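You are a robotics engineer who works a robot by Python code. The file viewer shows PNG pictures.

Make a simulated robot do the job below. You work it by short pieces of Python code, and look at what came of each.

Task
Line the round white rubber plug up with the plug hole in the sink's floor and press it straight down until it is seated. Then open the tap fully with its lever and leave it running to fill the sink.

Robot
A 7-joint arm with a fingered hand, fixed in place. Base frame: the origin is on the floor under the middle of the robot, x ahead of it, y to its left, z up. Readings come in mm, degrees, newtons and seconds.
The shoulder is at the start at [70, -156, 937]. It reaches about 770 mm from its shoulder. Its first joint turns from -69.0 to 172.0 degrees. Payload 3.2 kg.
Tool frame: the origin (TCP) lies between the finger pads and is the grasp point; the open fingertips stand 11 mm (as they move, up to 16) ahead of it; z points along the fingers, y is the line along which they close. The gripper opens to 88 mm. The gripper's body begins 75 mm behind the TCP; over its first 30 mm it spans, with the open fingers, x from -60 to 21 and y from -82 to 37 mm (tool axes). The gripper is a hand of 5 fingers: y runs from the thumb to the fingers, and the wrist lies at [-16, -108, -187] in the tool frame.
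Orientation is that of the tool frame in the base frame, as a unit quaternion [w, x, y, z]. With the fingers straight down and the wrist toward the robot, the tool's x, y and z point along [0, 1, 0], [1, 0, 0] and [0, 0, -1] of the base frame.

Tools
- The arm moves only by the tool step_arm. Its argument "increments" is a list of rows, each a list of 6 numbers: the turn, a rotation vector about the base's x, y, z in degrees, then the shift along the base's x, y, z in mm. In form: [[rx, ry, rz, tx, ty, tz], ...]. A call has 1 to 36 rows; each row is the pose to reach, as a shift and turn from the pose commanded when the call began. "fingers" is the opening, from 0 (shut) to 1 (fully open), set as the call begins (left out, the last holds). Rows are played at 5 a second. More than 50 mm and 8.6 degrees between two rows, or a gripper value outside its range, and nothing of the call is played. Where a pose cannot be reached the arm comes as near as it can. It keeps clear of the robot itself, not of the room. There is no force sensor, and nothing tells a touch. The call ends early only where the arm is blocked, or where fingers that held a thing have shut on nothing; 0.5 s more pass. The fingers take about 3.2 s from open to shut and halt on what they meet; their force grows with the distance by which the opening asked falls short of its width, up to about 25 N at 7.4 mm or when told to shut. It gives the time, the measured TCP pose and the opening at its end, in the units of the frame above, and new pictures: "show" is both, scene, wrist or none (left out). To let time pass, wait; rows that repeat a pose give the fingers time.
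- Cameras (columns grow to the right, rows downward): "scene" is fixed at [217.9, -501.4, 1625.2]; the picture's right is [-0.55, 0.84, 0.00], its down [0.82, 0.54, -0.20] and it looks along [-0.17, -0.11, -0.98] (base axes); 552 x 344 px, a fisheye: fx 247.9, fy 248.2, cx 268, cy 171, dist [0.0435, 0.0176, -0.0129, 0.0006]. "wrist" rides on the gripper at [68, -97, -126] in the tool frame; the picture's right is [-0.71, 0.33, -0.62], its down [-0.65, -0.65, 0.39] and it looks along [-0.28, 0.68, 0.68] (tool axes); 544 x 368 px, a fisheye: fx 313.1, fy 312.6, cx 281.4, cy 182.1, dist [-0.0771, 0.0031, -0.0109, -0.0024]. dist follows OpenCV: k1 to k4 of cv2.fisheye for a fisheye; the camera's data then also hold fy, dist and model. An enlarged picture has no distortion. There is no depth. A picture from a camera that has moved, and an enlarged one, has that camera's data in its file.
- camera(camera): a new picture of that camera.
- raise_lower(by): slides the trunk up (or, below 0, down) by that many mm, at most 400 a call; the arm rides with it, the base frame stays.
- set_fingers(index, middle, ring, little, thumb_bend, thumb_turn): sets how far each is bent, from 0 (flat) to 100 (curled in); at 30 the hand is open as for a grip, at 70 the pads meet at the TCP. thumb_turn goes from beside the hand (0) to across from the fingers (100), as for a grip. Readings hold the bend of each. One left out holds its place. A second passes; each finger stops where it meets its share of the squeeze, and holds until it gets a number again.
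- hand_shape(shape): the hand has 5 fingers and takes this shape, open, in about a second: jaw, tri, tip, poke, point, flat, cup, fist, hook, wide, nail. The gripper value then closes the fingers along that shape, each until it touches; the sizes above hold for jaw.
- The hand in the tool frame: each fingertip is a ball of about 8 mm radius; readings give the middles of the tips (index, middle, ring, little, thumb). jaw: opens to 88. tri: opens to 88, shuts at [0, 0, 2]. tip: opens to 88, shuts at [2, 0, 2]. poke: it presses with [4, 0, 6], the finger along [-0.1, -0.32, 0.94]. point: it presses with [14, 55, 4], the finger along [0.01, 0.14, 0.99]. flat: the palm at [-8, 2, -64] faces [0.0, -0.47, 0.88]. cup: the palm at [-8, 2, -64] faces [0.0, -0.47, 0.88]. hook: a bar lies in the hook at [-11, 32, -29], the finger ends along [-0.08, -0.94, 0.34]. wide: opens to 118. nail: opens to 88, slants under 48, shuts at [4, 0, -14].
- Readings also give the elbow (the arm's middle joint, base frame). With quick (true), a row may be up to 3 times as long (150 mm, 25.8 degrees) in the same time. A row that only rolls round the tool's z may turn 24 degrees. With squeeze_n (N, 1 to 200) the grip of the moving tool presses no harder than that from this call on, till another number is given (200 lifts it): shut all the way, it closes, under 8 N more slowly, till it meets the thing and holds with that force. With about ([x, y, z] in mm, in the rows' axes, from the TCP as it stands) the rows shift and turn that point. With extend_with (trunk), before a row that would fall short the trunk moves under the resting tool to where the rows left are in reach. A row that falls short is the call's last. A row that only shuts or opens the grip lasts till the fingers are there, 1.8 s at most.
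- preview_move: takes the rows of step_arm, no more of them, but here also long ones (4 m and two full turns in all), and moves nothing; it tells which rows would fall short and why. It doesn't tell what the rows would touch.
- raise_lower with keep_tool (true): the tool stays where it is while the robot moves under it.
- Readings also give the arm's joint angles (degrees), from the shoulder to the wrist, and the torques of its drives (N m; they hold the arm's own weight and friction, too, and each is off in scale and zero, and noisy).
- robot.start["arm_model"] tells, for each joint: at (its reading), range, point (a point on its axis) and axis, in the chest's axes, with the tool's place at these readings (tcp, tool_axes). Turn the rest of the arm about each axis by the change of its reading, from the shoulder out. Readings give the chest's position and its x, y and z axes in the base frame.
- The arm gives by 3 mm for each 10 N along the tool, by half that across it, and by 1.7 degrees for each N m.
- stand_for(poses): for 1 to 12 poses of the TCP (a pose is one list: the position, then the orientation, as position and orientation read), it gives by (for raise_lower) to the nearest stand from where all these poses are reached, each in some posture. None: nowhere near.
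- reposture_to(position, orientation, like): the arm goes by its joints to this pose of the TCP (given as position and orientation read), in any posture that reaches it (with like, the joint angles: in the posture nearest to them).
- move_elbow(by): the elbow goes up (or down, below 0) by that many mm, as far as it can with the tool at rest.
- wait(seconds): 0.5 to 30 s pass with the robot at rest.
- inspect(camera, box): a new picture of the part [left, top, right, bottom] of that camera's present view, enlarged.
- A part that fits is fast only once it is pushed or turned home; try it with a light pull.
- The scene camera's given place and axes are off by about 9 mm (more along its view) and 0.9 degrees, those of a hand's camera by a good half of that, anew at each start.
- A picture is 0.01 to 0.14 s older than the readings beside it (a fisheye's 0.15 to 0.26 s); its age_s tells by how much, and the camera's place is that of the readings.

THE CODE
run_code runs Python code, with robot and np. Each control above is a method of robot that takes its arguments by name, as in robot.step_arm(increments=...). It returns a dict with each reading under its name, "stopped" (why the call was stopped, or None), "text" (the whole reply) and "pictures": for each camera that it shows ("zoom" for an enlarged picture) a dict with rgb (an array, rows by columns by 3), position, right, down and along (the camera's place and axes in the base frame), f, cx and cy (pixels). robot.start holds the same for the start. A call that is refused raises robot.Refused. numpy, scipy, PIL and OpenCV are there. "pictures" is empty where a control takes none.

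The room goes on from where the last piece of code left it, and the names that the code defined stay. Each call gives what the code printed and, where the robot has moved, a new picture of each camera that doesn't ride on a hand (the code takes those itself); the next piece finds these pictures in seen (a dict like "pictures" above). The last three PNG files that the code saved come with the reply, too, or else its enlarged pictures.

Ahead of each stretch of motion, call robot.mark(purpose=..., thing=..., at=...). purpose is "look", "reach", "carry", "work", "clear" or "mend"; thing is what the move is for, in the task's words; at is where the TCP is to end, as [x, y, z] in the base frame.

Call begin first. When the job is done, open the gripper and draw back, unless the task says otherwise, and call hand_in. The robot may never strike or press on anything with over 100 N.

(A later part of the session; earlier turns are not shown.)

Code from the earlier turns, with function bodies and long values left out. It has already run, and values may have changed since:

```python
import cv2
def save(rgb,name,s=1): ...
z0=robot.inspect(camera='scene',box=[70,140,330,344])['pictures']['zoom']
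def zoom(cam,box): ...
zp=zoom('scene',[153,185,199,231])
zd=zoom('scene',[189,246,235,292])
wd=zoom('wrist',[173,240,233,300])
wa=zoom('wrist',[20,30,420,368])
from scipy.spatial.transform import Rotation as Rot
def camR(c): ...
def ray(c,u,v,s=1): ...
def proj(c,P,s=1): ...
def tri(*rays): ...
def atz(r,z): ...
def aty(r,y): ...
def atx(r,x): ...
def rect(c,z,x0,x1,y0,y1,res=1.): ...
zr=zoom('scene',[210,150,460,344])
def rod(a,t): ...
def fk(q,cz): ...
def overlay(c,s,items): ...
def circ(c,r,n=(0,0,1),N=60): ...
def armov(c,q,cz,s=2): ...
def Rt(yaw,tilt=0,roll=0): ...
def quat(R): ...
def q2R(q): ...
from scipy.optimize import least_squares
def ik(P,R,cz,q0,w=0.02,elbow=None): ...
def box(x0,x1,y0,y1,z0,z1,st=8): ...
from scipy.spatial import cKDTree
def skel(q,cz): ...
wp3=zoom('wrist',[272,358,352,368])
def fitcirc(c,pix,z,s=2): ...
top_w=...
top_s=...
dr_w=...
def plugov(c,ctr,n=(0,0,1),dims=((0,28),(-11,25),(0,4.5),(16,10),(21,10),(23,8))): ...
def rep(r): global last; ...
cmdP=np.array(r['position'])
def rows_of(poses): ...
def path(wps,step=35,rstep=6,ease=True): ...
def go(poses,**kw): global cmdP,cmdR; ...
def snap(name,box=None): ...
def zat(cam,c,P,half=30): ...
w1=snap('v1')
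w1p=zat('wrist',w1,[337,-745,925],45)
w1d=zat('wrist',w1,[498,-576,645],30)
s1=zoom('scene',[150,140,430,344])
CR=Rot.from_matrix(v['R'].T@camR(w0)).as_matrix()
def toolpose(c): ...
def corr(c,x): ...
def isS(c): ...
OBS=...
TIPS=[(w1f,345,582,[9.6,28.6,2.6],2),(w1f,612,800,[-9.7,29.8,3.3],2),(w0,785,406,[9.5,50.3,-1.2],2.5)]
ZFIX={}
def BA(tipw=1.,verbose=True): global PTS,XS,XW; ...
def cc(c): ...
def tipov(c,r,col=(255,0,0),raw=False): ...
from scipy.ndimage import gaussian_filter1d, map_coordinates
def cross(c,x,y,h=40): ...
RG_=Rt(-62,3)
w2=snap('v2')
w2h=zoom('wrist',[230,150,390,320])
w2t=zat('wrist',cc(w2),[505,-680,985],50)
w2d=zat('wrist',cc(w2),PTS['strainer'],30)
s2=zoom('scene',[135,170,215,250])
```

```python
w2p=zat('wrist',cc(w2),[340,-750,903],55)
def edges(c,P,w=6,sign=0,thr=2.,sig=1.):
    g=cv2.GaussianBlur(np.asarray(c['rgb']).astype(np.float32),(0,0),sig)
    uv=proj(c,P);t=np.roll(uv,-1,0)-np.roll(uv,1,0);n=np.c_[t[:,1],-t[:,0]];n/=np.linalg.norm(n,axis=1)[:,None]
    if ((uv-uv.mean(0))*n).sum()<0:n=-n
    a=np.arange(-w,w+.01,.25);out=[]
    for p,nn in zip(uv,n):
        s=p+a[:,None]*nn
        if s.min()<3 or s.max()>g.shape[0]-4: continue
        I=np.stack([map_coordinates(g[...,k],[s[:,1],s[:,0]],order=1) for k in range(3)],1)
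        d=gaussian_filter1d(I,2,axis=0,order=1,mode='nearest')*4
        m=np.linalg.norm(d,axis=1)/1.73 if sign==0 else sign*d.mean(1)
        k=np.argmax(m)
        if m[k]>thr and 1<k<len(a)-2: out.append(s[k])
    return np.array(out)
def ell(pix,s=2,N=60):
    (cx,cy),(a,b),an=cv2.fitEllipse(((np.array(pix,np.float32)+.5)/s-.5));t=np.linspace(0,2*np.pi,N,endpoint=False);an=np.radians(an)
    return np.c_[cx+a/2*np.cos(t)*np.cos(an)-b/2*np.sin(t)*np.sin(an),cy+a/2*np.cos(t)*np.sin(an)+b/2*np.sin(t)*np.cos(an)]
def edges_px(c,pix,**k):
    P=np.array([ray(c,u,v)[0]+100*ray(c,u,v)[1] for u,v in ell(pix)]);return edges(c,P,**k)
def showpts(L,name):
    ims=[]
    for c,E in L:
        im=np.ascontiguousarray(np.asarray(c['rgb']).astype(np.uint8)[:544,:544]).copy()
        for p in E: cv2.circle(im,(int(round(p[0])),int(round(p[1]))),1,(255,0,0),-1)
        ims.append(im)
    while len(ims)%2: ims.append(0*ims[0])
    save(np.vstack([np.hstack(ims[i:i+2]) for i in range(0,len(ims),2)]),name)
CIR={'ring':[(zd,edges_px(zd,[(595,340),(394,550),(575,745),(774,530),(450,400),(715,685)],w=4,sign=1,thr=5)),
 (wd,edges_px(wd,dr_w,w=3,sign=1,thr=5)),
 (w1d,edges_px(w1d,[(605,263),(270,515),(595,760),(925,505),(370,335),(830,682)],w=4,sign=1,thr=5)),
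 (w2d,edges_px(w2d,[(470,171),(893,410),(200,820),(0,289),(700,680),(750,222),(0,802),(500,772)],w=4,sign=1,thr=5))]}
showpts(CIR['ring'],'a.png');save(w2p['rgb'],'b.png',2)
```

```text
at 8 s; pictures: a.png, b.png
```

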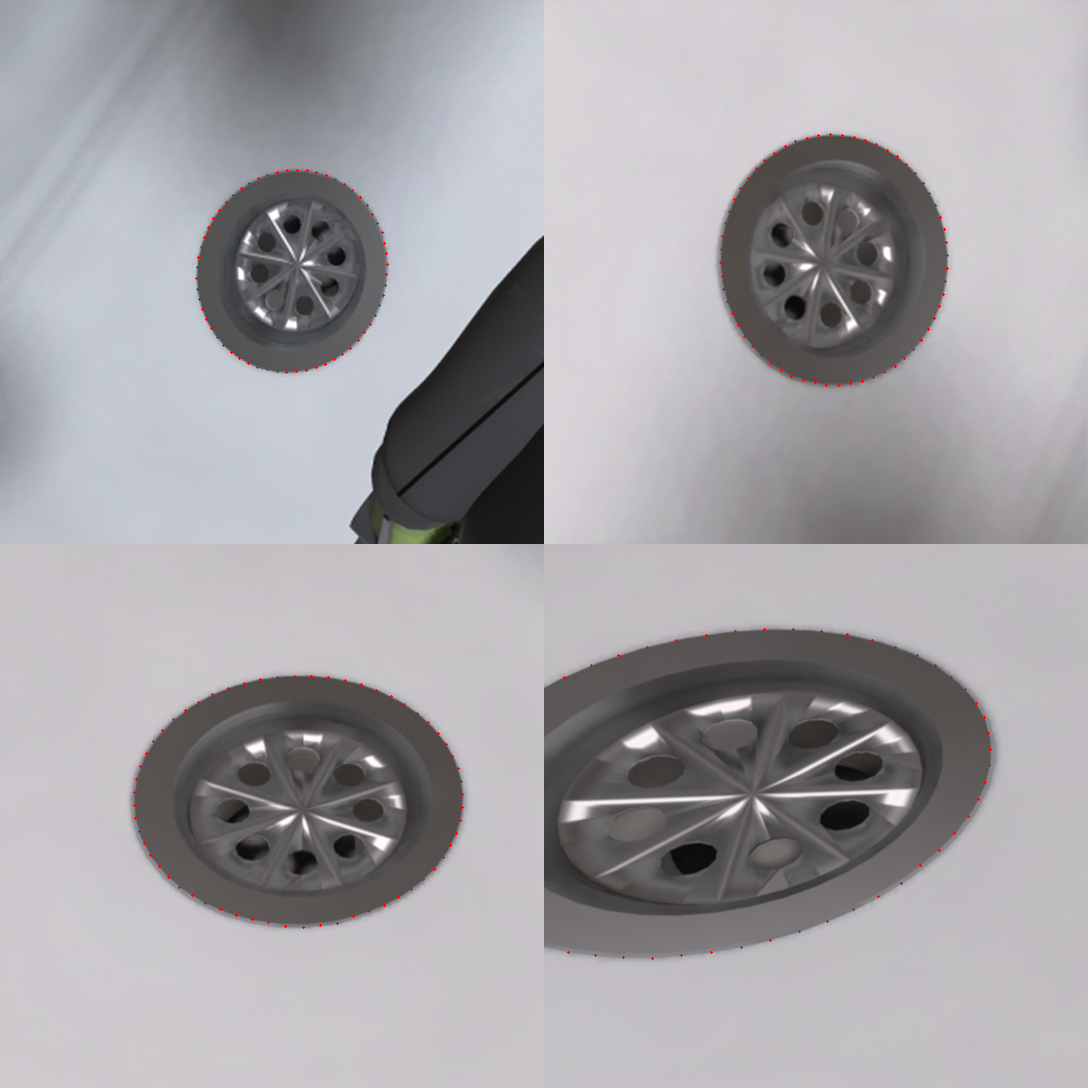

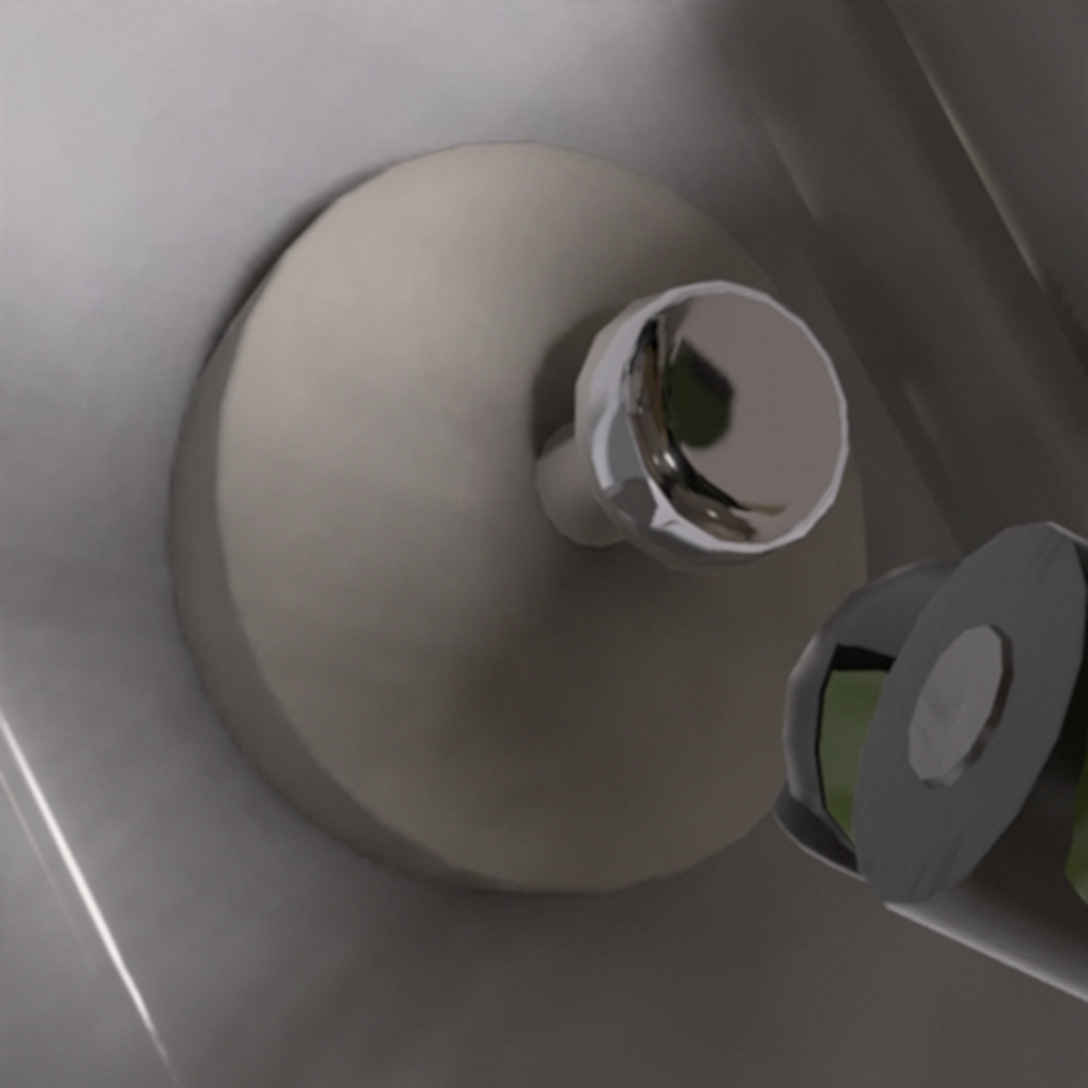

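```python
def px(L,s=2): return (np.array(L,float)+.5)/s-.5
top1=[(480,262),(400,282),(335,335),(297,410),(288,490),(310,615),(370,725),(460,795),(570,287),(640,342),(738,590)]
top2=[(510,141),(400,163),(290,245),(235,360),(218,490),(252,645),(330,775),(450,864),(580,891),(690,868),(765,818),(866,545),(745,256),(635,172)]
CIR['plug']=[(zp,edges_px(zp,top_s,w=2,thr=2)),(wp3,edges_px(wp3,top_w,w=2.5,thr=2)),(w1p,edges_px(w1p,top1,w=2.5,thr=1.2)),(w2p,edges_px(w2p,top2,w=2.5,thr=1.2))]
CIR['plug'][0]=(zp,px(top_s*3))
C0S={'ring':[505,-578,625,42],'plug':[340,-750,905,30]}
def rays(c,E):
    d=np.c_[(E[:,0]-c['cx'])/c['f'],(E[:,1]-c['cy'])/c['f'],np.ones(len(E))]@camR(c).T;return np.array(c['position']),d/np.linalg.norm(d,axis=1)[:,None]
def vkey(c): return tuple(np.round(c['position'],1))
def BA(tipw=1.,verbose=True,sp=.5,sr=.12):
    global XS,XW,PTS,DV,CS
    names=list(OBS);P0=np.array([tri(*[ray(c,u,v,2) for c,u,v in OBS[n]])[0] for n in names]);cn=list(CIR)
    vk=sorted({vkey(o[0]) for L in list(OBS.values())+list(CIR.values()) for o in L if not isS(o[0])})
    n1=12+3*len(names);n2=n1+4*len(cn)
    def f(x,show=False):
        xs,xw=x[:6],x[6:12];P=x[12:n1].reshape(-1,3);C=x[n1:n2].reshape(-1,4);dv=dict(zip(vk,x[n2:].reshape(-1,6)))
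        r=[xs/np.array([6,6,10,.6,.6,.6]),xw/np.array([4,4,6,.4,.4,.4]),(x[n2:].reshape(-1,6)/np.array([sp]*3+[sr]*3)).ravel()]
        cache={}
        def C_(c):
            if id(c) not in cache: cache[id(c)]=corr(c,xs if isS(c) else xw+dv[vkey(c)])
            return cache[id(c)]
        for n,p in zip(names,P):
            es=[]
            for c,u,v in OBS[n]:
                e=(proj(C_(c),p,2)[0]-[u,v])/2;r.append(e/(1.5 if c['f']>800 else .5));es.append(round(float(np.linalg.norm(e)),1))
            if show: print(n,p,es)
            if n in ZFIX: r.append([(p[2]-ZFIX[n])/1.])
        for n,k in zip(cn,C):
            for c,E in CIR[n]:
                o,d=rays(C_(c),E);t=(k[2]-o[2])/d[:,2];Q=o+d*t[:,None];e=np.linalg.norm(Q[:,:2]-k[:2],axis=1)-k[3]
                r.append(np.arcsinh(e/.35))
                if show: print(n,k,len(e),e.mean().round(2),e.std().round(2))
        for c,u,v,t,s in TIPS:
            Pt,Rr=toolpose(c);o,d=ray(corr(c,xw),u,v,s);e=np.cross(Pt+Rr@np.array(t)-o,d);r.append(tipw*e/.8)
        return np.concatenate(r)
    s=least_squares(f,np.r_[np.zeros(12),P0.ravel(),np.ravel([C0S[n] for n in cn]),np.zeros(6*len(vk))],x_scale='jac');x=s.x
    XS,XW=x[:6],x[6:12];PTS=dict(zip(names,x[12:n1].reshape(-1,3)));CS=dict(zip(cn,x[n1:n2].reshape(-1,4)));DV=dict(zip(vk,x[n2:].reshape(-1,6)))
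    sd=np.sqrt(np.diag(np.linalg.inv(s.jac.T@s.jac)))
    if verbose: f(x,True);print(x[n2:].reshape(-1,6))
    print('cost',s.cost,'XS',XS,'XW',XW,'tool',CR@XW[:3],'\nsd',sd[6:18]);print({k:PTS[k] for k in ('knob','strainer','lever','cap')},CS)
def cc(c): return corr(c,XS if isS(c) else XW+DV.get(vkey(c),0))
for w in (0,1):
    BA(w,w==1)
    Pt,Rr=toolpose(w2);print('knob in tool',Rr.T@(PTS['knob']-Pt))
showpts(CIR['plug'],'a.png')
```

```text
cost 83.00631232705283 XS [-2.42 -3.29 -2.66 -0.28  0.14  0.37] XW [-1.83 -3.75  3.02  0.09  0.03 -0.17] tool [2.9  3.9  1.73] 
sd [2.62 2.17 3.1  0.21 0.16 0.22 2.36 2.65 4.74 1.67 1.9  4.2 ]
{'knob': array([ 342.62, -751.19,  936.37]), 'strainer': array([ 512.09, -580.24,  610.71]), 'lever': array([ 512.2 , -678.06, 1011.21]), 'cap': array([ 510.86, -670.02,  948.17])} {'ring': array([ 511.76, -580.13,  623.98,   43.37]), 'plug': array([ 342.63, -751.32,  910.95,   30.22])}
knob in tool [ 0.58  8.07 37.35]
strainer [ 507.87 -579.21  602.57] [0.2, 0.4, 0.6, 0.3]
knob [ 339.91 -750.14  926.46] [1.1, 0.6, 2.5, 1.5]
lever [ 508.71 -677.34 1000.66] [2.8, 2.8, 0.0]
cap [ 507.31 -669.21  937.88] [0.5, 2.3, 0.2]
red [883.3  312.2  164.47] [0.0, 0.1]
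sock1 [ 219.52 -844.82 1084.84] [0.5, 0.4]
sock2 [ 286.51 -841.4  1087.17] [0.2, 0.2]
t-1_-4 [-109.96 -750.18   -0.  ] [0.1, 0.2]
t-1_-3 [-109.74 -521.61   -0.  ] [0.1, 0.3]
t1_0 [348.55 164.15  -0.  ] [0.1, 0.2]
t1_1 [348.74 393.25  -0.  ] [0.1, 0.1]
t2_0 [577.11 164.1   -0.01] [0.2, 0.2]
t2_1 [577.35 393.19  -0.01] [0.2, 0.2]
t2_2 [577.8  622.46  -0.01] [0.2, 0.1]
ring [ 507.56 -579.13  615.76   43.14] 60 0.2 0.09
ring [ 507.56 -579.13  615.76   43.14] 60 -0.14 0.1
ring [ 507.56 -579.13  615.76   43.14] 60 -0.13 0.21
ring [ 507.56 -579.13  615.76   43.14] 41 0.17 0.23
plug [ 339.89 -750.2   901.21   30.02] 36 -0.14 0.3
plug [ 339.89 -750.2   901.21   30.02] 55 0.07 0.17
plug [ 339.89 -750.2   901.21   30.02] 50 0.08 0.22
plug [ 339.89 -750.2   901.21   30.02] 56 -0.08 0.18
[[-0.2  -0.18 -0.45  0.08 -0.06  0.07]
 [-0.48 -0.17  1.18 -0.02  0.07 -0.06]
 [ 0.65  0.04 -0.6   0.01  0.01 -0.02]]
cost 90.30886629538229 XS [-3.17 -2.94 10.38 -0.29  0.26  0.26] XW [-7.54  3.42  9.63  0.1  -0.13 -0.22] tool [ 0.43  1.83 12.56] 
sd [0.52 0.6  1.53 0.16 0.14 0.18 1.56 1.93 2.59 0.69 1.56 1.62]
{'knob': array([ 339.91, -750.14,  926.46]), 'strainer': array([ 507.87, -579.21,  602.57]), 'lever': array([ 508.71, -677.34, 1000.66]), 'cap': array([ 507.31, -669.21,  937.88])} {'ring': array([ 507.56, -579.13,  615.76,   43.14]), 'plug': array([ 339.89, -750.2 ,  901.21,   30.02])}
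knob in tool [-1.29  5.37 47.15]
at 8 s; pictures: a.png
```

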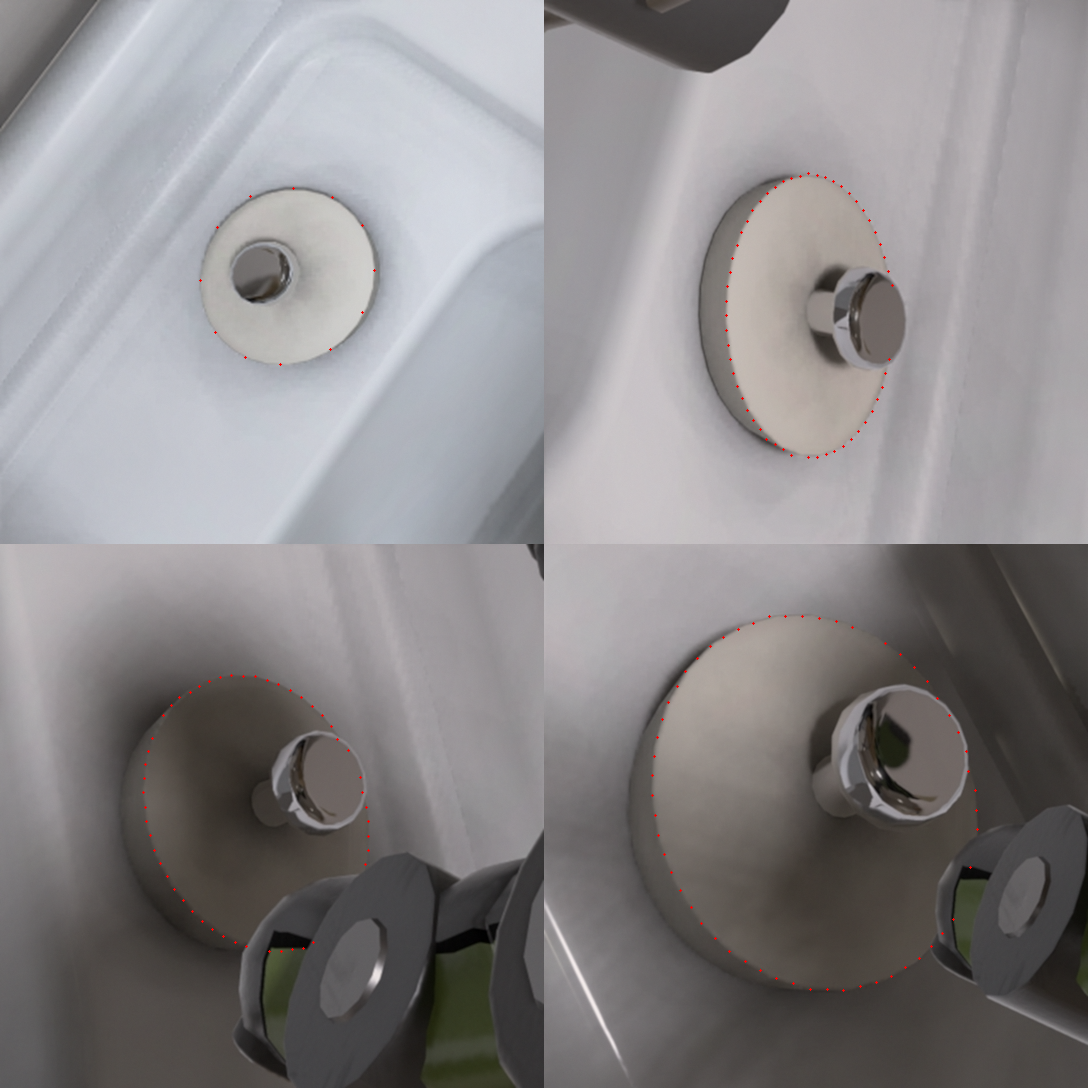

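```python
robot.mark(purpose='reach',thing='round white rubber plug',at=[340.5,-750.5,920])
off=np.array([1.,-2.,-1.])
tg=np.array([340.5,-750.5,920])+off
r=go([(tg+[-.5,2,42],RG_),(tg+[0,0,28],RG_),(tg+[0,0,16],RG_),(tg+[0,0,8],RG_),(tg+[0,0,3],RG_),(tg,RG_)],fingers=0.4)
w3=snap('v3');print(toolpose(w3)[0],last['fingertips'])
w3h=zoom('wrist',[220,170,370,320])
PD=((0,30),(-11,27.7),(2.5,4.5),(18.3,10.2),(23.3,10.2),(25.3,8))
save(w3h['rgb'],'a.png',2);save(overlay(cc(w3h),2,plugov(w3h,CS['plug'][:3],dims=PD)+tipov(w3h,last,(0,255,255))),'b.png')
```

```text
{'stopped': None, 'time_s': 9.8, 'position': [340.8, -750.9, 919.5], 'orientation': [0.025, 0.97, 0.244, 0.003], 'width': 35.6, 'bend': [55.0, 54.0, 96.0, 96.0, 53.0, 100.0], 'joint angles': [113.1, 46.5, -81.4, 38.4, -102.6, 50.3, 152.1], 'joint torques': [7.76, -5.49, -4.26, -3.37, 0.24, -0.66, 0.06], 'elbow': [208.9, -353.7, 1104.9], 'chest position': [1.0, -2.7, 1047.6]}
err [-0.7  1.6  0.5] [-0.05  0.39  0.23]
[ 340.1  -751.04  919.61] [[9.2, 24.1, 3.0], [-9.5, 25.0, 3.3], [-28.0, -3.6, -47.9], [-41.7, -7.5, -53.1], [-0.6, -27.3, 2.2]]
at 10 s; pictures: scene, a.png, b.png
```

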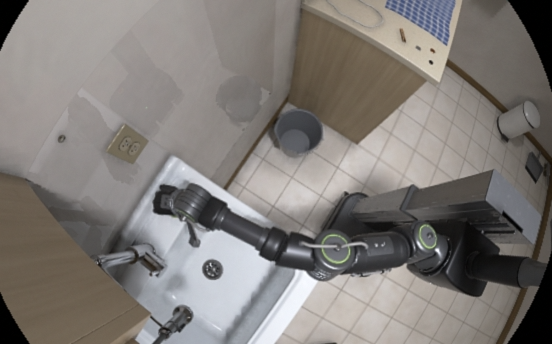

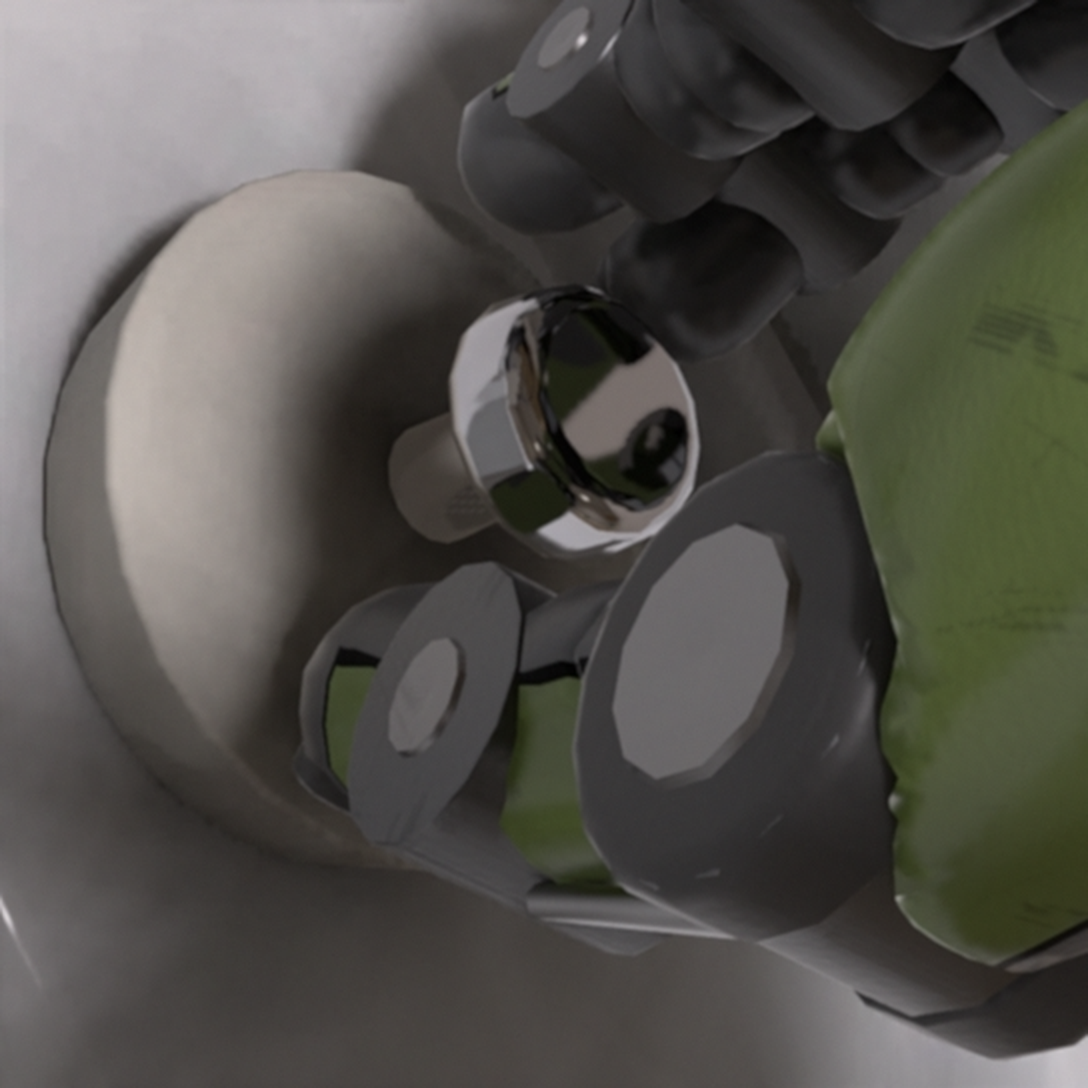

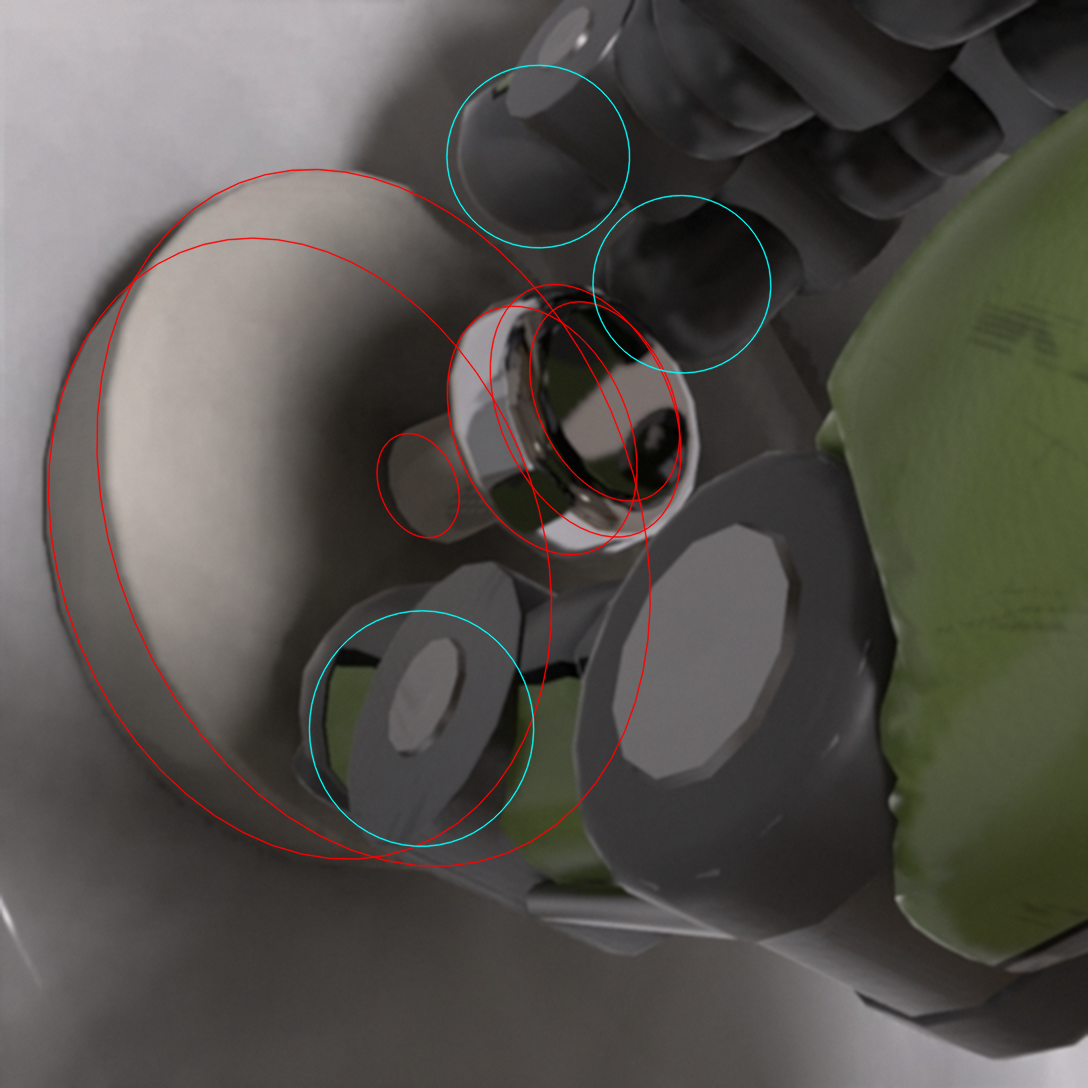

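```python
tg=cmdP+np.array([0,.5,-2])
r=go([(tg,RG_),(tg,RG_)],fingers=0.0)
w4=snap('v4');print(toolpose(w4)[0],last['fingertips'])
w4h=zoom('wrist',[220,170,370,320])
save(w4h['rgb'],'a.png',2)
```

```text
{'stopped': None, 'time_s': 10.7, 'position': [340.1, -748.8, 919.2], 'orientation': [0.025, 0.97, 0.244, 0.003], 'width': 22.1, 'bend': [64.0, 63.0, 96.0, 96.0, 59.0, 100.0], 'joint angles': [115.0, 46.0, -79.5, 39.7, -105.7, 49.1, 151.8], 'joint torques': [7.51, -5.51, -4.17, -3.51, 0.23, -0.65, 0.04], 'elbow': [209.1, -353.6, 1107.8], 'chest position': [1.0, -2.7, 1047.5]}
err [-1.4  3.2  2.2] [-0.05  0.39  0.23]
[ 340.52 -750.15  917.44] [[9.9, 14.7, 1.5], [-9.8, 14.7, 2.3], [-28.0, -3.6, -47.9], [-41.7, -7.5, -53.1], [0.6, -20.5, 2.1]]
at 11 s; pictures: scene, a.png
```

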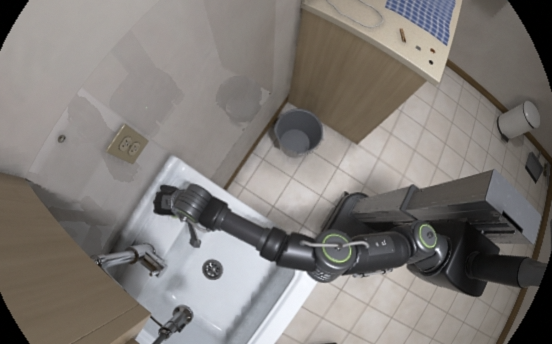

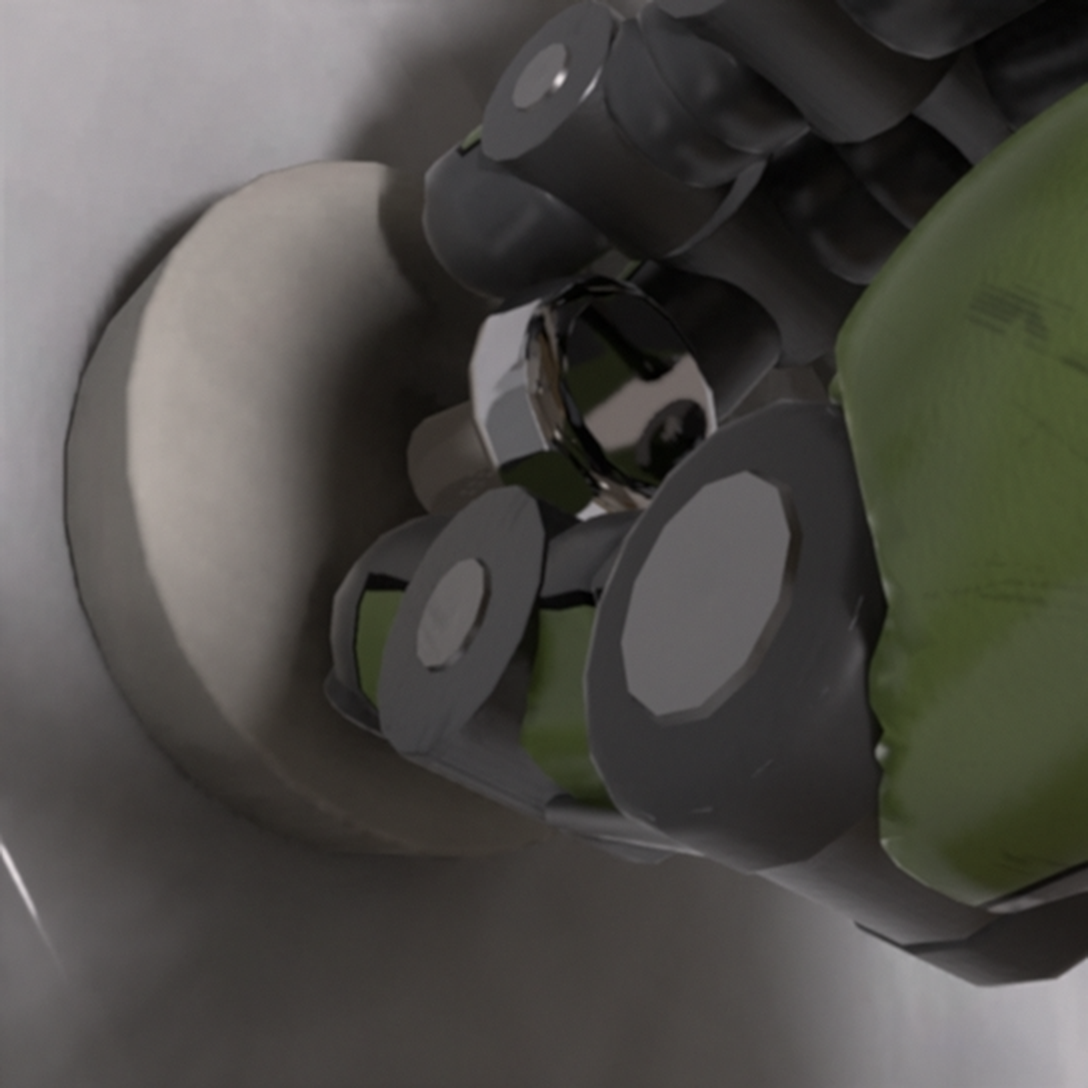

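```python
save(np.hstack([rect(cc(s1),905,150,850,-900,-200),rect(cc(wa),905,150,850,-900,-200)]),'a.png')
print('spray',tri(ray(cc(z0),593,712,2),ray(cc(wa),797,349,2),ray(cc(w1),313,55,2.5)))
rim=np.vstack([box(212,262,-845,-285,910,910),box(212,800,-348,-285,910,910),box(267,267,-690,-350,620,900),box(265,740,-353,-353,620,900)])
T_rim=cKDTree(rim)
tap=np.vstack([box(482,532,-750,-668,915,962,6),box(503,513,-682,-672,960,1002,5),box(482,532,-780,-730,890,1250,8),box(503,555,-572,-520,1025,1250,8)])
T_tap=cKDTree(tap)
HAND=np.vstack([box(-60,22,-60,40,-110,-45,12),box(-30,30,-30,30,-40,28,12),box(55,95,-125,-85,-155,-115,12)])
def check(pl,cz=None,q=None,hand=HAND,w=.02,elbow=None):
    q=np.array(last['joint angles']) if q is None else q;cz=cz or last['chest position'][2]
    for P,R in pl:
        q,e=ik(P,R,cz,q,w=w,elbow=elbow);sk=skel(q,cz);H=P+hand@R.T
        print(P.round(),q.round(),round(e,1),fk(q,cz)[2][3].round(),'arm-rim %.0f arm-tap %.0f hand-rim %.0f hand-tap %.0f'%(T_rim.query(sk)[0].min(),T_tap.query(sk)[0].min(),T_rim.query(H)[0].min(),T_tap.query(H)[0].min()))
for yaw in (-30,-40):
  pl=path([(cmdP+[2,6,28],RG_),([375,-650,940],Rt(-54,3)),([425,-595,860],Rt(-42,3)),([495,-580,730],Rt(yaw,3)),([508,-579,675],Rt(yaw,3))])
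  check(pl+[(np.array([508,-579,628.]),Rt(yaw,3))])
  print(robot.preview_move(increments=rows_of(pl+[(np.array([508,-579,620.]),Rt(yaw,3))]))['text'])
```

```text
spray (array([ 531.04, -549.03, 1025.9 ]), array([1.12, 2.74, 2.34]))
[ 342. -749.  938.] [ 116.   47.  -82.   36. -107.   52.  155.] 0.0 [ 205. -357. 1110.] arm-rim 116 arm-tap 165 hand-rim 41 hand-tap 98
[ 347. -732.  945.] [ 119.   40.  -82.   46. -106.   50.  150.] 0.0 [ 222. -338. 1127.] arm-rim 124 arm-tap 160 hand-rim 46 hand-tap 93
[ 358. -695.  943.] [ 122.   30.  -80.   62. -104.   48.  141.] 0.0 [ 242. -304. 1152.] arm-rim 128 arm-tap 157 hand-rim 53 hand-tap 82
[ 371. -658.  941.] [ 125.   22.  -77.   74. -101.   46.  134.] 0.0 [ 253. -274. 1171.] arm-rim 133 arm-tap 149 hand-rim 64 hand-tap 68
[ 385. -634.  932.] [ 127.   18.  -75.   79. -100.   44.  129.] 0.0 [ 257. -259. 1178.] arm-rim 135 arm-tap 139 hand-rim 74 hand-tap 62
[ 400. -614.  907.] [127.  16. -70.  83. -96.  41. 122.] 0.0 [ 260. -252. 1178.] arm-rim 131 arm-tap 127 hand-rim 65 hand-tap 57
[ 417. -599.  875.] [125.  17. -65.  83. -92.  38. 114.] 0.0 [ 264. -255. 1171.] arm-rim 127 arm-tap 119 hand-rim 66 hand-tap 57
[ 433. -592.  846.] [123.  20. -60.  81. -89.  36. 109.] 0.0 [ 267. -263. 1158.] arm-rim 123 arm-tap 111 hand-rim 80 hand-tap 50
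[ 451. -587.  818.] [119.  22. -56.  77. -87.  36. 105.] 0.0 [ 270. -273. 1141.] arm-rim 120 arm-tap 104 hand-rim 84 hand-tap 38
[ 469. -584.  788.] [114.  26. -51.  71. -85.  35. 103.] 0.0 [ 273. -284. 1118.] arm-rim 116 arm-tap 108 hand-rim 80 hand-tap 28
[ 485. -581.  757.] [107.  28. -47.  63. -84.  34. 102.] 0.0 [ 275. -293. 1090.] arm-rim 114 arm-tap 121 hand-rim 79 hand-tap 50
[ 497. -580.  725.] [ 99.  30. -43.  56. -83.  33. 104.] 0.0 [ 274. -299. 1061.] arm-rim 107 arm-tap 137 hand-rim 78 hand-tap 80
[ 505. -579.  692.] [ 90.  32. -40.  47. -82.  31. 107.] 0.0 [ 270. -304. 1027.] arm-rim 81 arm-tap 154 hand-rim 78 hand-tap 113
[ 508. -579.  675.] [ 85.  33. -38.  41. -82.  30. 110.] 0.0 [ 265. -308. 1008.] arm-rim 67 arm-tap 163 hand-rim 77 hand-tap 130
[ 508. -579.  628.] [ 61.  39. -38.  13. -84.  28. 130.] 0.9 [ 219. -326.  941.] arm-rim 10 arm-tap 191 hand-rim 77 hand-tap 171
every row is in reach
fingertips at the last pose, as now bent (base frame): [[526.0, -577.0, 619.0], [514.0, -593.0, 617.0], [488.0, -599.0, 668.0], [478.0, -610.0, 673.0], [492.0, -569.0, 618.0]]
[ 342. -749.  938.] [ 116.   47.  -82.   36. -107.   52.  155.] 0.0 [ 205. -357. 1110.] arm-rim 116 arm-tap 165 hand-rim 41 hand-tap 98
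[ 347. -732.  945.] [ 119.   40.  -82.   46. -106.   50.  150.] 0.0 [ 222. -338. 1127.] arm-rim 124 arm-tap 160 hand-rim 46 hand-tap 93
[ 358. -695.  943.] [ 122.   30.  -80.   62. -104.   48.  141.] 0.0 [ 242. -304. 1152.] arm-rim 128 arm-tap 157 hand-rim 53 hand-tap 82
[ 371. -658.  941.] [ 125.   22.  -77.   74. -101.   46.  134.] 0.0 [ 253. -274. 1171.] arm-rim 133 arm-tap 149 hand-rim 64 hand-tap 68
[ 385. -634.  932.] [ 127.   18.  -75.   79. -100.   44.  128.] 0.0 [ 256. -259. 1178.] arm-rim 135 arm-tap 139 hand-rim 74 hand-tap 62
[ 400. -614.  907.] [127.  17. -70.  82. -96.  41. 120.] 0.0 [ 259. -254. 1178.] arm-rim 131 arm-tap 127 hand-rim 65 hand-tap 58
[ 417. -599.  875.] [126.  18. -65.  83. -92.  39. 113.] 0.0 [ 262. -256. 1171.] arm-rim 127 arm-tap 119 hand-rim 66 hand-tap 57
[ 433. -592.  846.] [123.  19. -60.  81. -89.  36. 111.] 0.0 [ 268. -261. 1158.] arm-rim 124 arm-tap 111 hand-rim 79 hand-tap 51
[ 451. -587.  818.] [118.  21. -56.  78. -87.  33. 110.] 0.0 [ 274. -266. 1141.] arm-rim 123 arm-tap 106 hand-rim 81 hand-tap 42
[ 469. -584.  788.] [113.  22. -52.  73. -85.  30. 110.] 0.0 [ 280. -271. 1119.] arm-rim 122 arm-tap 111 hand-rim 74 hand-tap 34
[ 485. -581.  757.] [107.  24. -48.  67. -84.  28. 112.] 0.0 [ 284. -277. 1093.] arm-rim 121 arm-tap 126 hand-rim 70 hand-tap 51
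[ 497. -580.  725.] [100.  26. -45.  60. -83.  26. 114.] 0.0 [ 284. -283. 1064.] arm-rim 98 arm-tap 143 hand-rim 69 hand-tap 81
[ 505. -579.  692.] [ 91.  28. -42.  51. -83.  24. 118.] 0.0 [ 281. -289. 1032.] arm-rim 72 arm-tap 161 hand-rim 68 hand-tap 113
[ 508. -579.  675.] [ 87.  29. -41.  46. -83.  24. 121.] 0.0 [ 277. -292. 1014.] arm-rim 59 arm-tap 171 hand-rim 68 hand-tap 130
[ 508. -579.  628.] [ 71.  32. -40.  28. -85.  22. 134.] 0.0 [ 252. -304.  960.] arm-rim 19 arm-tap 199 hand-rim 68 hand-tap 172
every row is in reach
fingertips at the last pose, as now bent (base frame): [[526.0, -581.0, 619.0], [511.0, -594.0, 617.0], [485.0, -595.0, 668.0], [473.0, -604.0, 673.0], [494.0, -567.0, 618.0]]
at 11 s; pictures: scene, a.png
```

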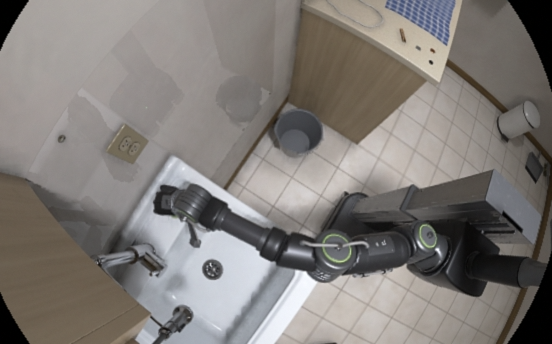

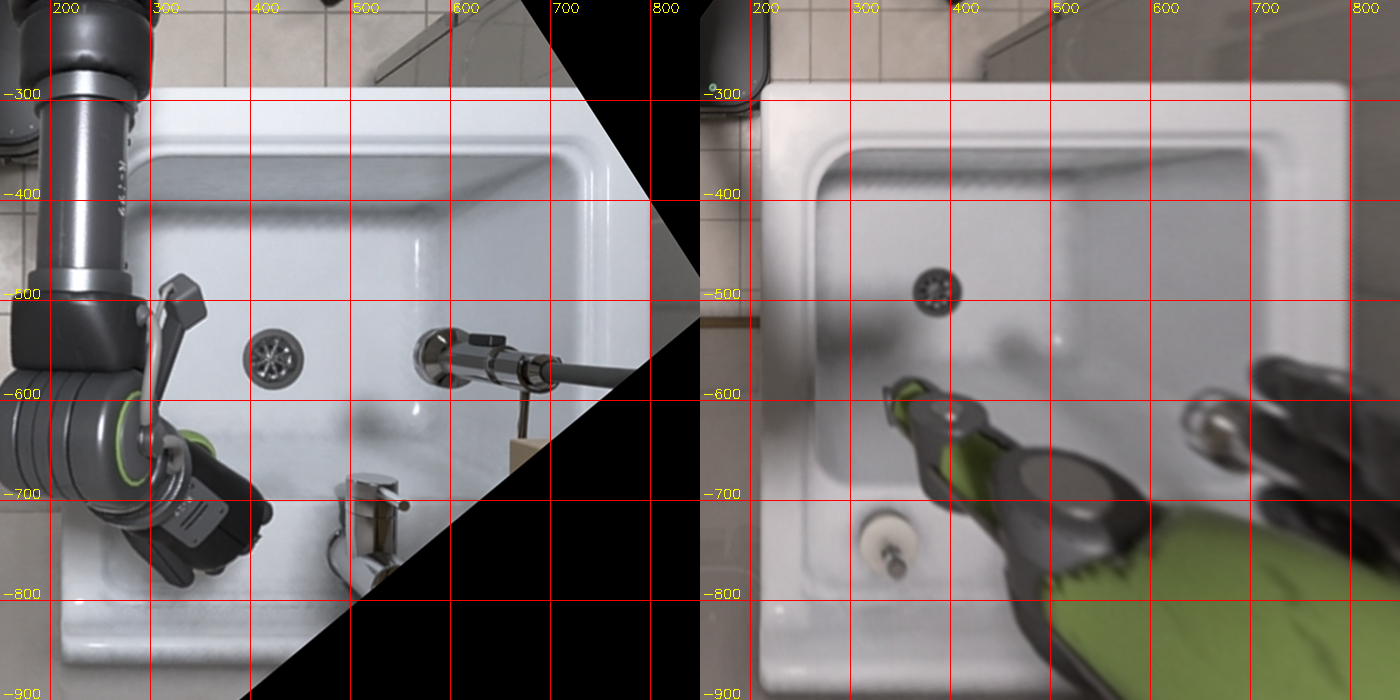

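```python
def outside(g,x0,y0,rad):
    dx=x0+rad-g[:,0];dy=g[:,1]-(y0-rad)
    return np.hypot(np.maximum(dx,0),np.maximum(dy,0))>=rad
g=box(211,800,-845,-284,910,910,5);g1=g[outside(g,249,-333,35)]
g=box(211,800,-700,-284,895,895,5);g2=g[outside(g,266,-353,45)]
wl=g2[~outside(g2,259,-346,45)]
rim=np.vstack([g1,g2]+[wl+[ (895-z)*.1,-(895-z)*.06,z-895] for z in range(620,895,10)]);T_rim=cKDTree(rim)
def armclear(q,cz):
    p,R,pts,axs=fk(q,cz);W=pts[5];a=axs[4];S=[]
    for d,r in [(0,45),(35,38),(60,36),(90,26),(120,26),(150,30),(175,37),(200,37),(225,37)]: S.append((W-a*d,r))
    for t in (.3,.6): S.append(((W-a*225)*(1-t)+pts[3]*t,36))
    for s in (-20,20): S.append((pts[3]+s*axs[3],48))
    for t in (.2,.4,.6,.8): S.append((pts[1]*(1-t)+pts[3]*t,45))
    c=np.array([s[0] for s in S]);r=np.array([s[1] for s in S]);d=T_rim.query(c)[0]-r
    return d.min(),int(d.argmin())
Pf=np.array([508,-579,628.])
for cz in (930,960,990,1020):
  for yaw in (-25,-35,-45):
    out=[]
    for q3 in (-50,-40,-30,-20,-10,0):
        def f(x):
            q=np.r_[x[:2],q3,x[2:]];p,Rq,_,_=fk(q,cz);return np.r_[p-Pf,200*Rot.from_matrix(Rq@Rt(yaw,3).T).as_rotvec()]
        s=least_squares(f,[100,40,45,-100,20,115]);q=np.r_[s.x[:2],q3,s.x[2:]]
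        out.append('%d:%.0f(%d) ez%.0f q5 %.0f q6 %.0f'%(q3,*armclear(q,cz),fk(q,cz)[2][3][2],q[4],q[5]))
    print(cz,yaw,'q4 %.0f'%q[3],' | '.join(out))
```

```text
930 -25 q4 52 -50:-35(12) ez938 q5 -80 q6 40 | -40:-16(12) ez953 q5 -94 q6 34 | -30:-1(12) ez963 q5 -109 q6 28 | -20:6(16) ez968 q5 -128 q6 23 | -10:2(7) ez967 q5 -151 q6 20 | 0:-11(7) ez961 q5 -176 q6 18
930 -35 q4 57 -50:-21(12) ez946 q5 -82 q6 33 | -40:-5(12) ez963 q5 -95 q6 26 | -30:11(16) ez975 q5 -113 q6 20 | -20:15(16) ez979 q5 -139 q6 14 | -10:8(6) ez977 q5 -176 q6 12 | 0:-7(7) ez970 q5 -211 q6 13
930 -45 q4 60 -50:-23(8) ez950 q5 -88 q6 26 | -40:-3(7) ez968 q5 -103 q6 19 | -30:14(7) ez980 q5 -127 q6 13 | -20:19(16) ez985 q5 -169 q6 9 | -10:16(7) ez983 q5 -38 q6 -11 | 0:2(7) ez975 q5 -65 q6 -16
960 -25 q4 47 -50:-33(12) ez940 q5 -75 q6 40 | -40:-16(12) ez954 q5 -87 q6 35 | -30:-2(12) ez964 q5 -100 q6 30 | -20:8(12) ez970 q5 -116 q6 25 | -10:11(7) ez972 q5 -134 q6 21 | 0:2(6) ez970 q5 -154 q6 19
960 -35 q4 53 -50:-21(12) ez949 q5 -76 q6 33 | -40:-5(12) ez965 q5 -88 q6 27 | -30:11(12) ez977 q5 -103 q6 21 | -20:22(12) ez983 q5 -122 q6 16 | -10:19(6) ez984 q5 -150 q6 12 | 0:8(6) ez981 q5 -184 q6 11
960 -45 q4 56 -50:-22(8) ez953 q5 -83 q6 26 | -40:-3(7) ez970 q5 -95 q6 20 | -30:13(7) ez983 q5 -113 q6 14 | -20:27(7) ez990 q5 -145 q6 9 | -10:27(7) ez991 q5 -195 q6 8 | 0:16(6) ez987 q5 -52 q6 -11
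990 -25 q4 40 -50:-33(12) ez941 q5 -70 q6 39 | -40:-19(12) ez952 q5 -81 q6 35 | -30:-7(12) ez961 q5 -93 q6 31 | -20:3(12) ez968 q5 -106 q6 27 | -10:10(12) ez971 q5 -121 q6 24 | 0:9(7) ez971 q5 -137 q6 21
990 -35 q4 47 -50:-21(12) ez951 q5 -72 q6 32 | -40:-6(12) ez965 q5 -83 q6 27 | -30:8(12) ez976 q5 -95 q6 22 | -20:19(12) ez983 q5 -110 q6 18 | -10:26(7) ez986 q5 -130 q6 14 | 0:18(6) ez986 q5 -156 q6 11
990 -45 q4 50 -50:-21(8) ez956 q5 -79 q6 25 | -40:-4(7) ez971 q5 -90 q6 20 | -30:10(7) ez982 q5 -105 q6 15 | -20:23(7) ez990 q5 -127 q6 10 | -10:32(7) ez993 q5 -164 q6 8 | 0:26(6) ez992 q5 -28 q6 -8
1020 -25 q4 28 -50:-35(12) ez940 q5 -67 q6 37 | -40:-27(12) ez946 q5 -78 q6 34 | -30:-19(12) ez952 q5 -89 q6 32 | -20:-11(12) ez956 q5 -101 q6 29 | -10:-5(12) ez959 q5 -113 q6 27 | 0:-0(12) ez960 q5 -125 q6 25
1020 -35 q4 38 -50:-23(12) ez951 q5 -70 q6 30 | -40:-10(12) ez962 q5 -80 q6 27 | -30:1(12) ez970 q5 -91 q6 23 | -20:11(12) ez977 q5 -104 q6 20 | -10:18(12) ez981 q5 -119 q6 16 | 0:22(7) ez982 q5 -137 q6 14
1020 -45 q4 42 -50:-21(8) ez957 q5 -77 q6 24 | -40:-6(7) ez969 q5 -88 q6 20 | -30:6(7) ez979 q5 -101 q6 16 | -20:17(7) ez986 q5 -118 q6 12 | -10:27(7) ez990 q5 -143 q6 9 | 0:29(7) ez991 q5 4 q6 -8
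at 11 s; pictures: none, as the robot has not moved
```

```python
robot.mark(purpose='carry',thing='round white rubber plug',at=[508,-579,645])
pl=path([(cmdP+[1,5,28],RG_),([372,-655,940],Rt(-55,3)),([415,-595,865],Rt(-46,3)),([478,-577,760],Rt(-42,3))])
check(pl[-5:])
r=go([(cmdP+[0,1,6],RG_)]+pl)
w5=snap('v5');print(toolpose(w5)[0],last['fingertips'])
w5h=zoom('wrist',[220,170,370,320])
w5d=zat('wrist',cc(w5),CS['ring'][:3],58)
save(w5h['rgb'],'a.png',2);save(w5d['rgb'],'b.png',2)
s5=zoom('scene',[170,170,400,344]);save(armov(cc(s5),last['joint angles'],last['chest position'][2]),'c.png')
```

```text
[ 420. -592.  856.] [123.  16. -63.  85. -88.  36. 114.] 0.0 [ 270. -250. 1164.] arm-rim 129 arm-tap 121 hand-rim 72 hand-tap 61
[ 435. -586.  830.] [120.  17. -59.  83. -85.  33. 111.] 0.0 [ 275. -254. 1152.] arm-rim 128 arm-tap 116 hand-rim 85 hand-tap 56
[ 452. -580.  803.] [116.  19. -55.  80. -83.  31. 109.] 0.0 [ 280. -259. 1135.] arm-rim 126 arm-tap 116 hand-rim 74 hand-tap 48
[ 469. -577.  775.] [111.  21. -51.  74. -81.  29. 110.] 0.0 [ 285. -265. 1113.] arm-rim 125 arm-tap 123 hand-rim 69 hand-tap 46
[ 478. -577.  760.] [108.  22. -49.  71. -81.  28. 111.] 0.0 [ 287. -269. 1099.] arm-rim 127 arm-tap 129 hand-rim 68 hand-tap 53
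{'stopped': None, 'time_s': 14.1, 'position': [475.9, -573.2, 761.8], 'orientation': [0.022, 0.913, 0.407, 0.009], 'width': 11.0, 'bend': [68.0, 70.0, 100.0, 100.0, 63.0, 100.0], 'joint angles': [111.0, 22.1, -48.0, 73.1, -82.0, 26.0, 108.7], 'joint torques': [11.77, -2.93, -4.44, -4.33, 0.37, -0.31, 0.0], 'elbow': [284.9, -267.9, 1110.3], 'chest position': [1.5, -2.2, 1047.9]}
err [-2.1  3.8  1.8] [0.12 0.26 0.05]
[ 474.69 -573.74  762.21] [[8.6, 12.2, 2.6], [-11.6, 8.3, 2.5], [-27.9, -3.5, -54.6], [-42.0, -5.7, -58.9], [0.9, -12.6, 1.1]]
at 14 s; pictures: scene, a.png, b.png, c.png
```

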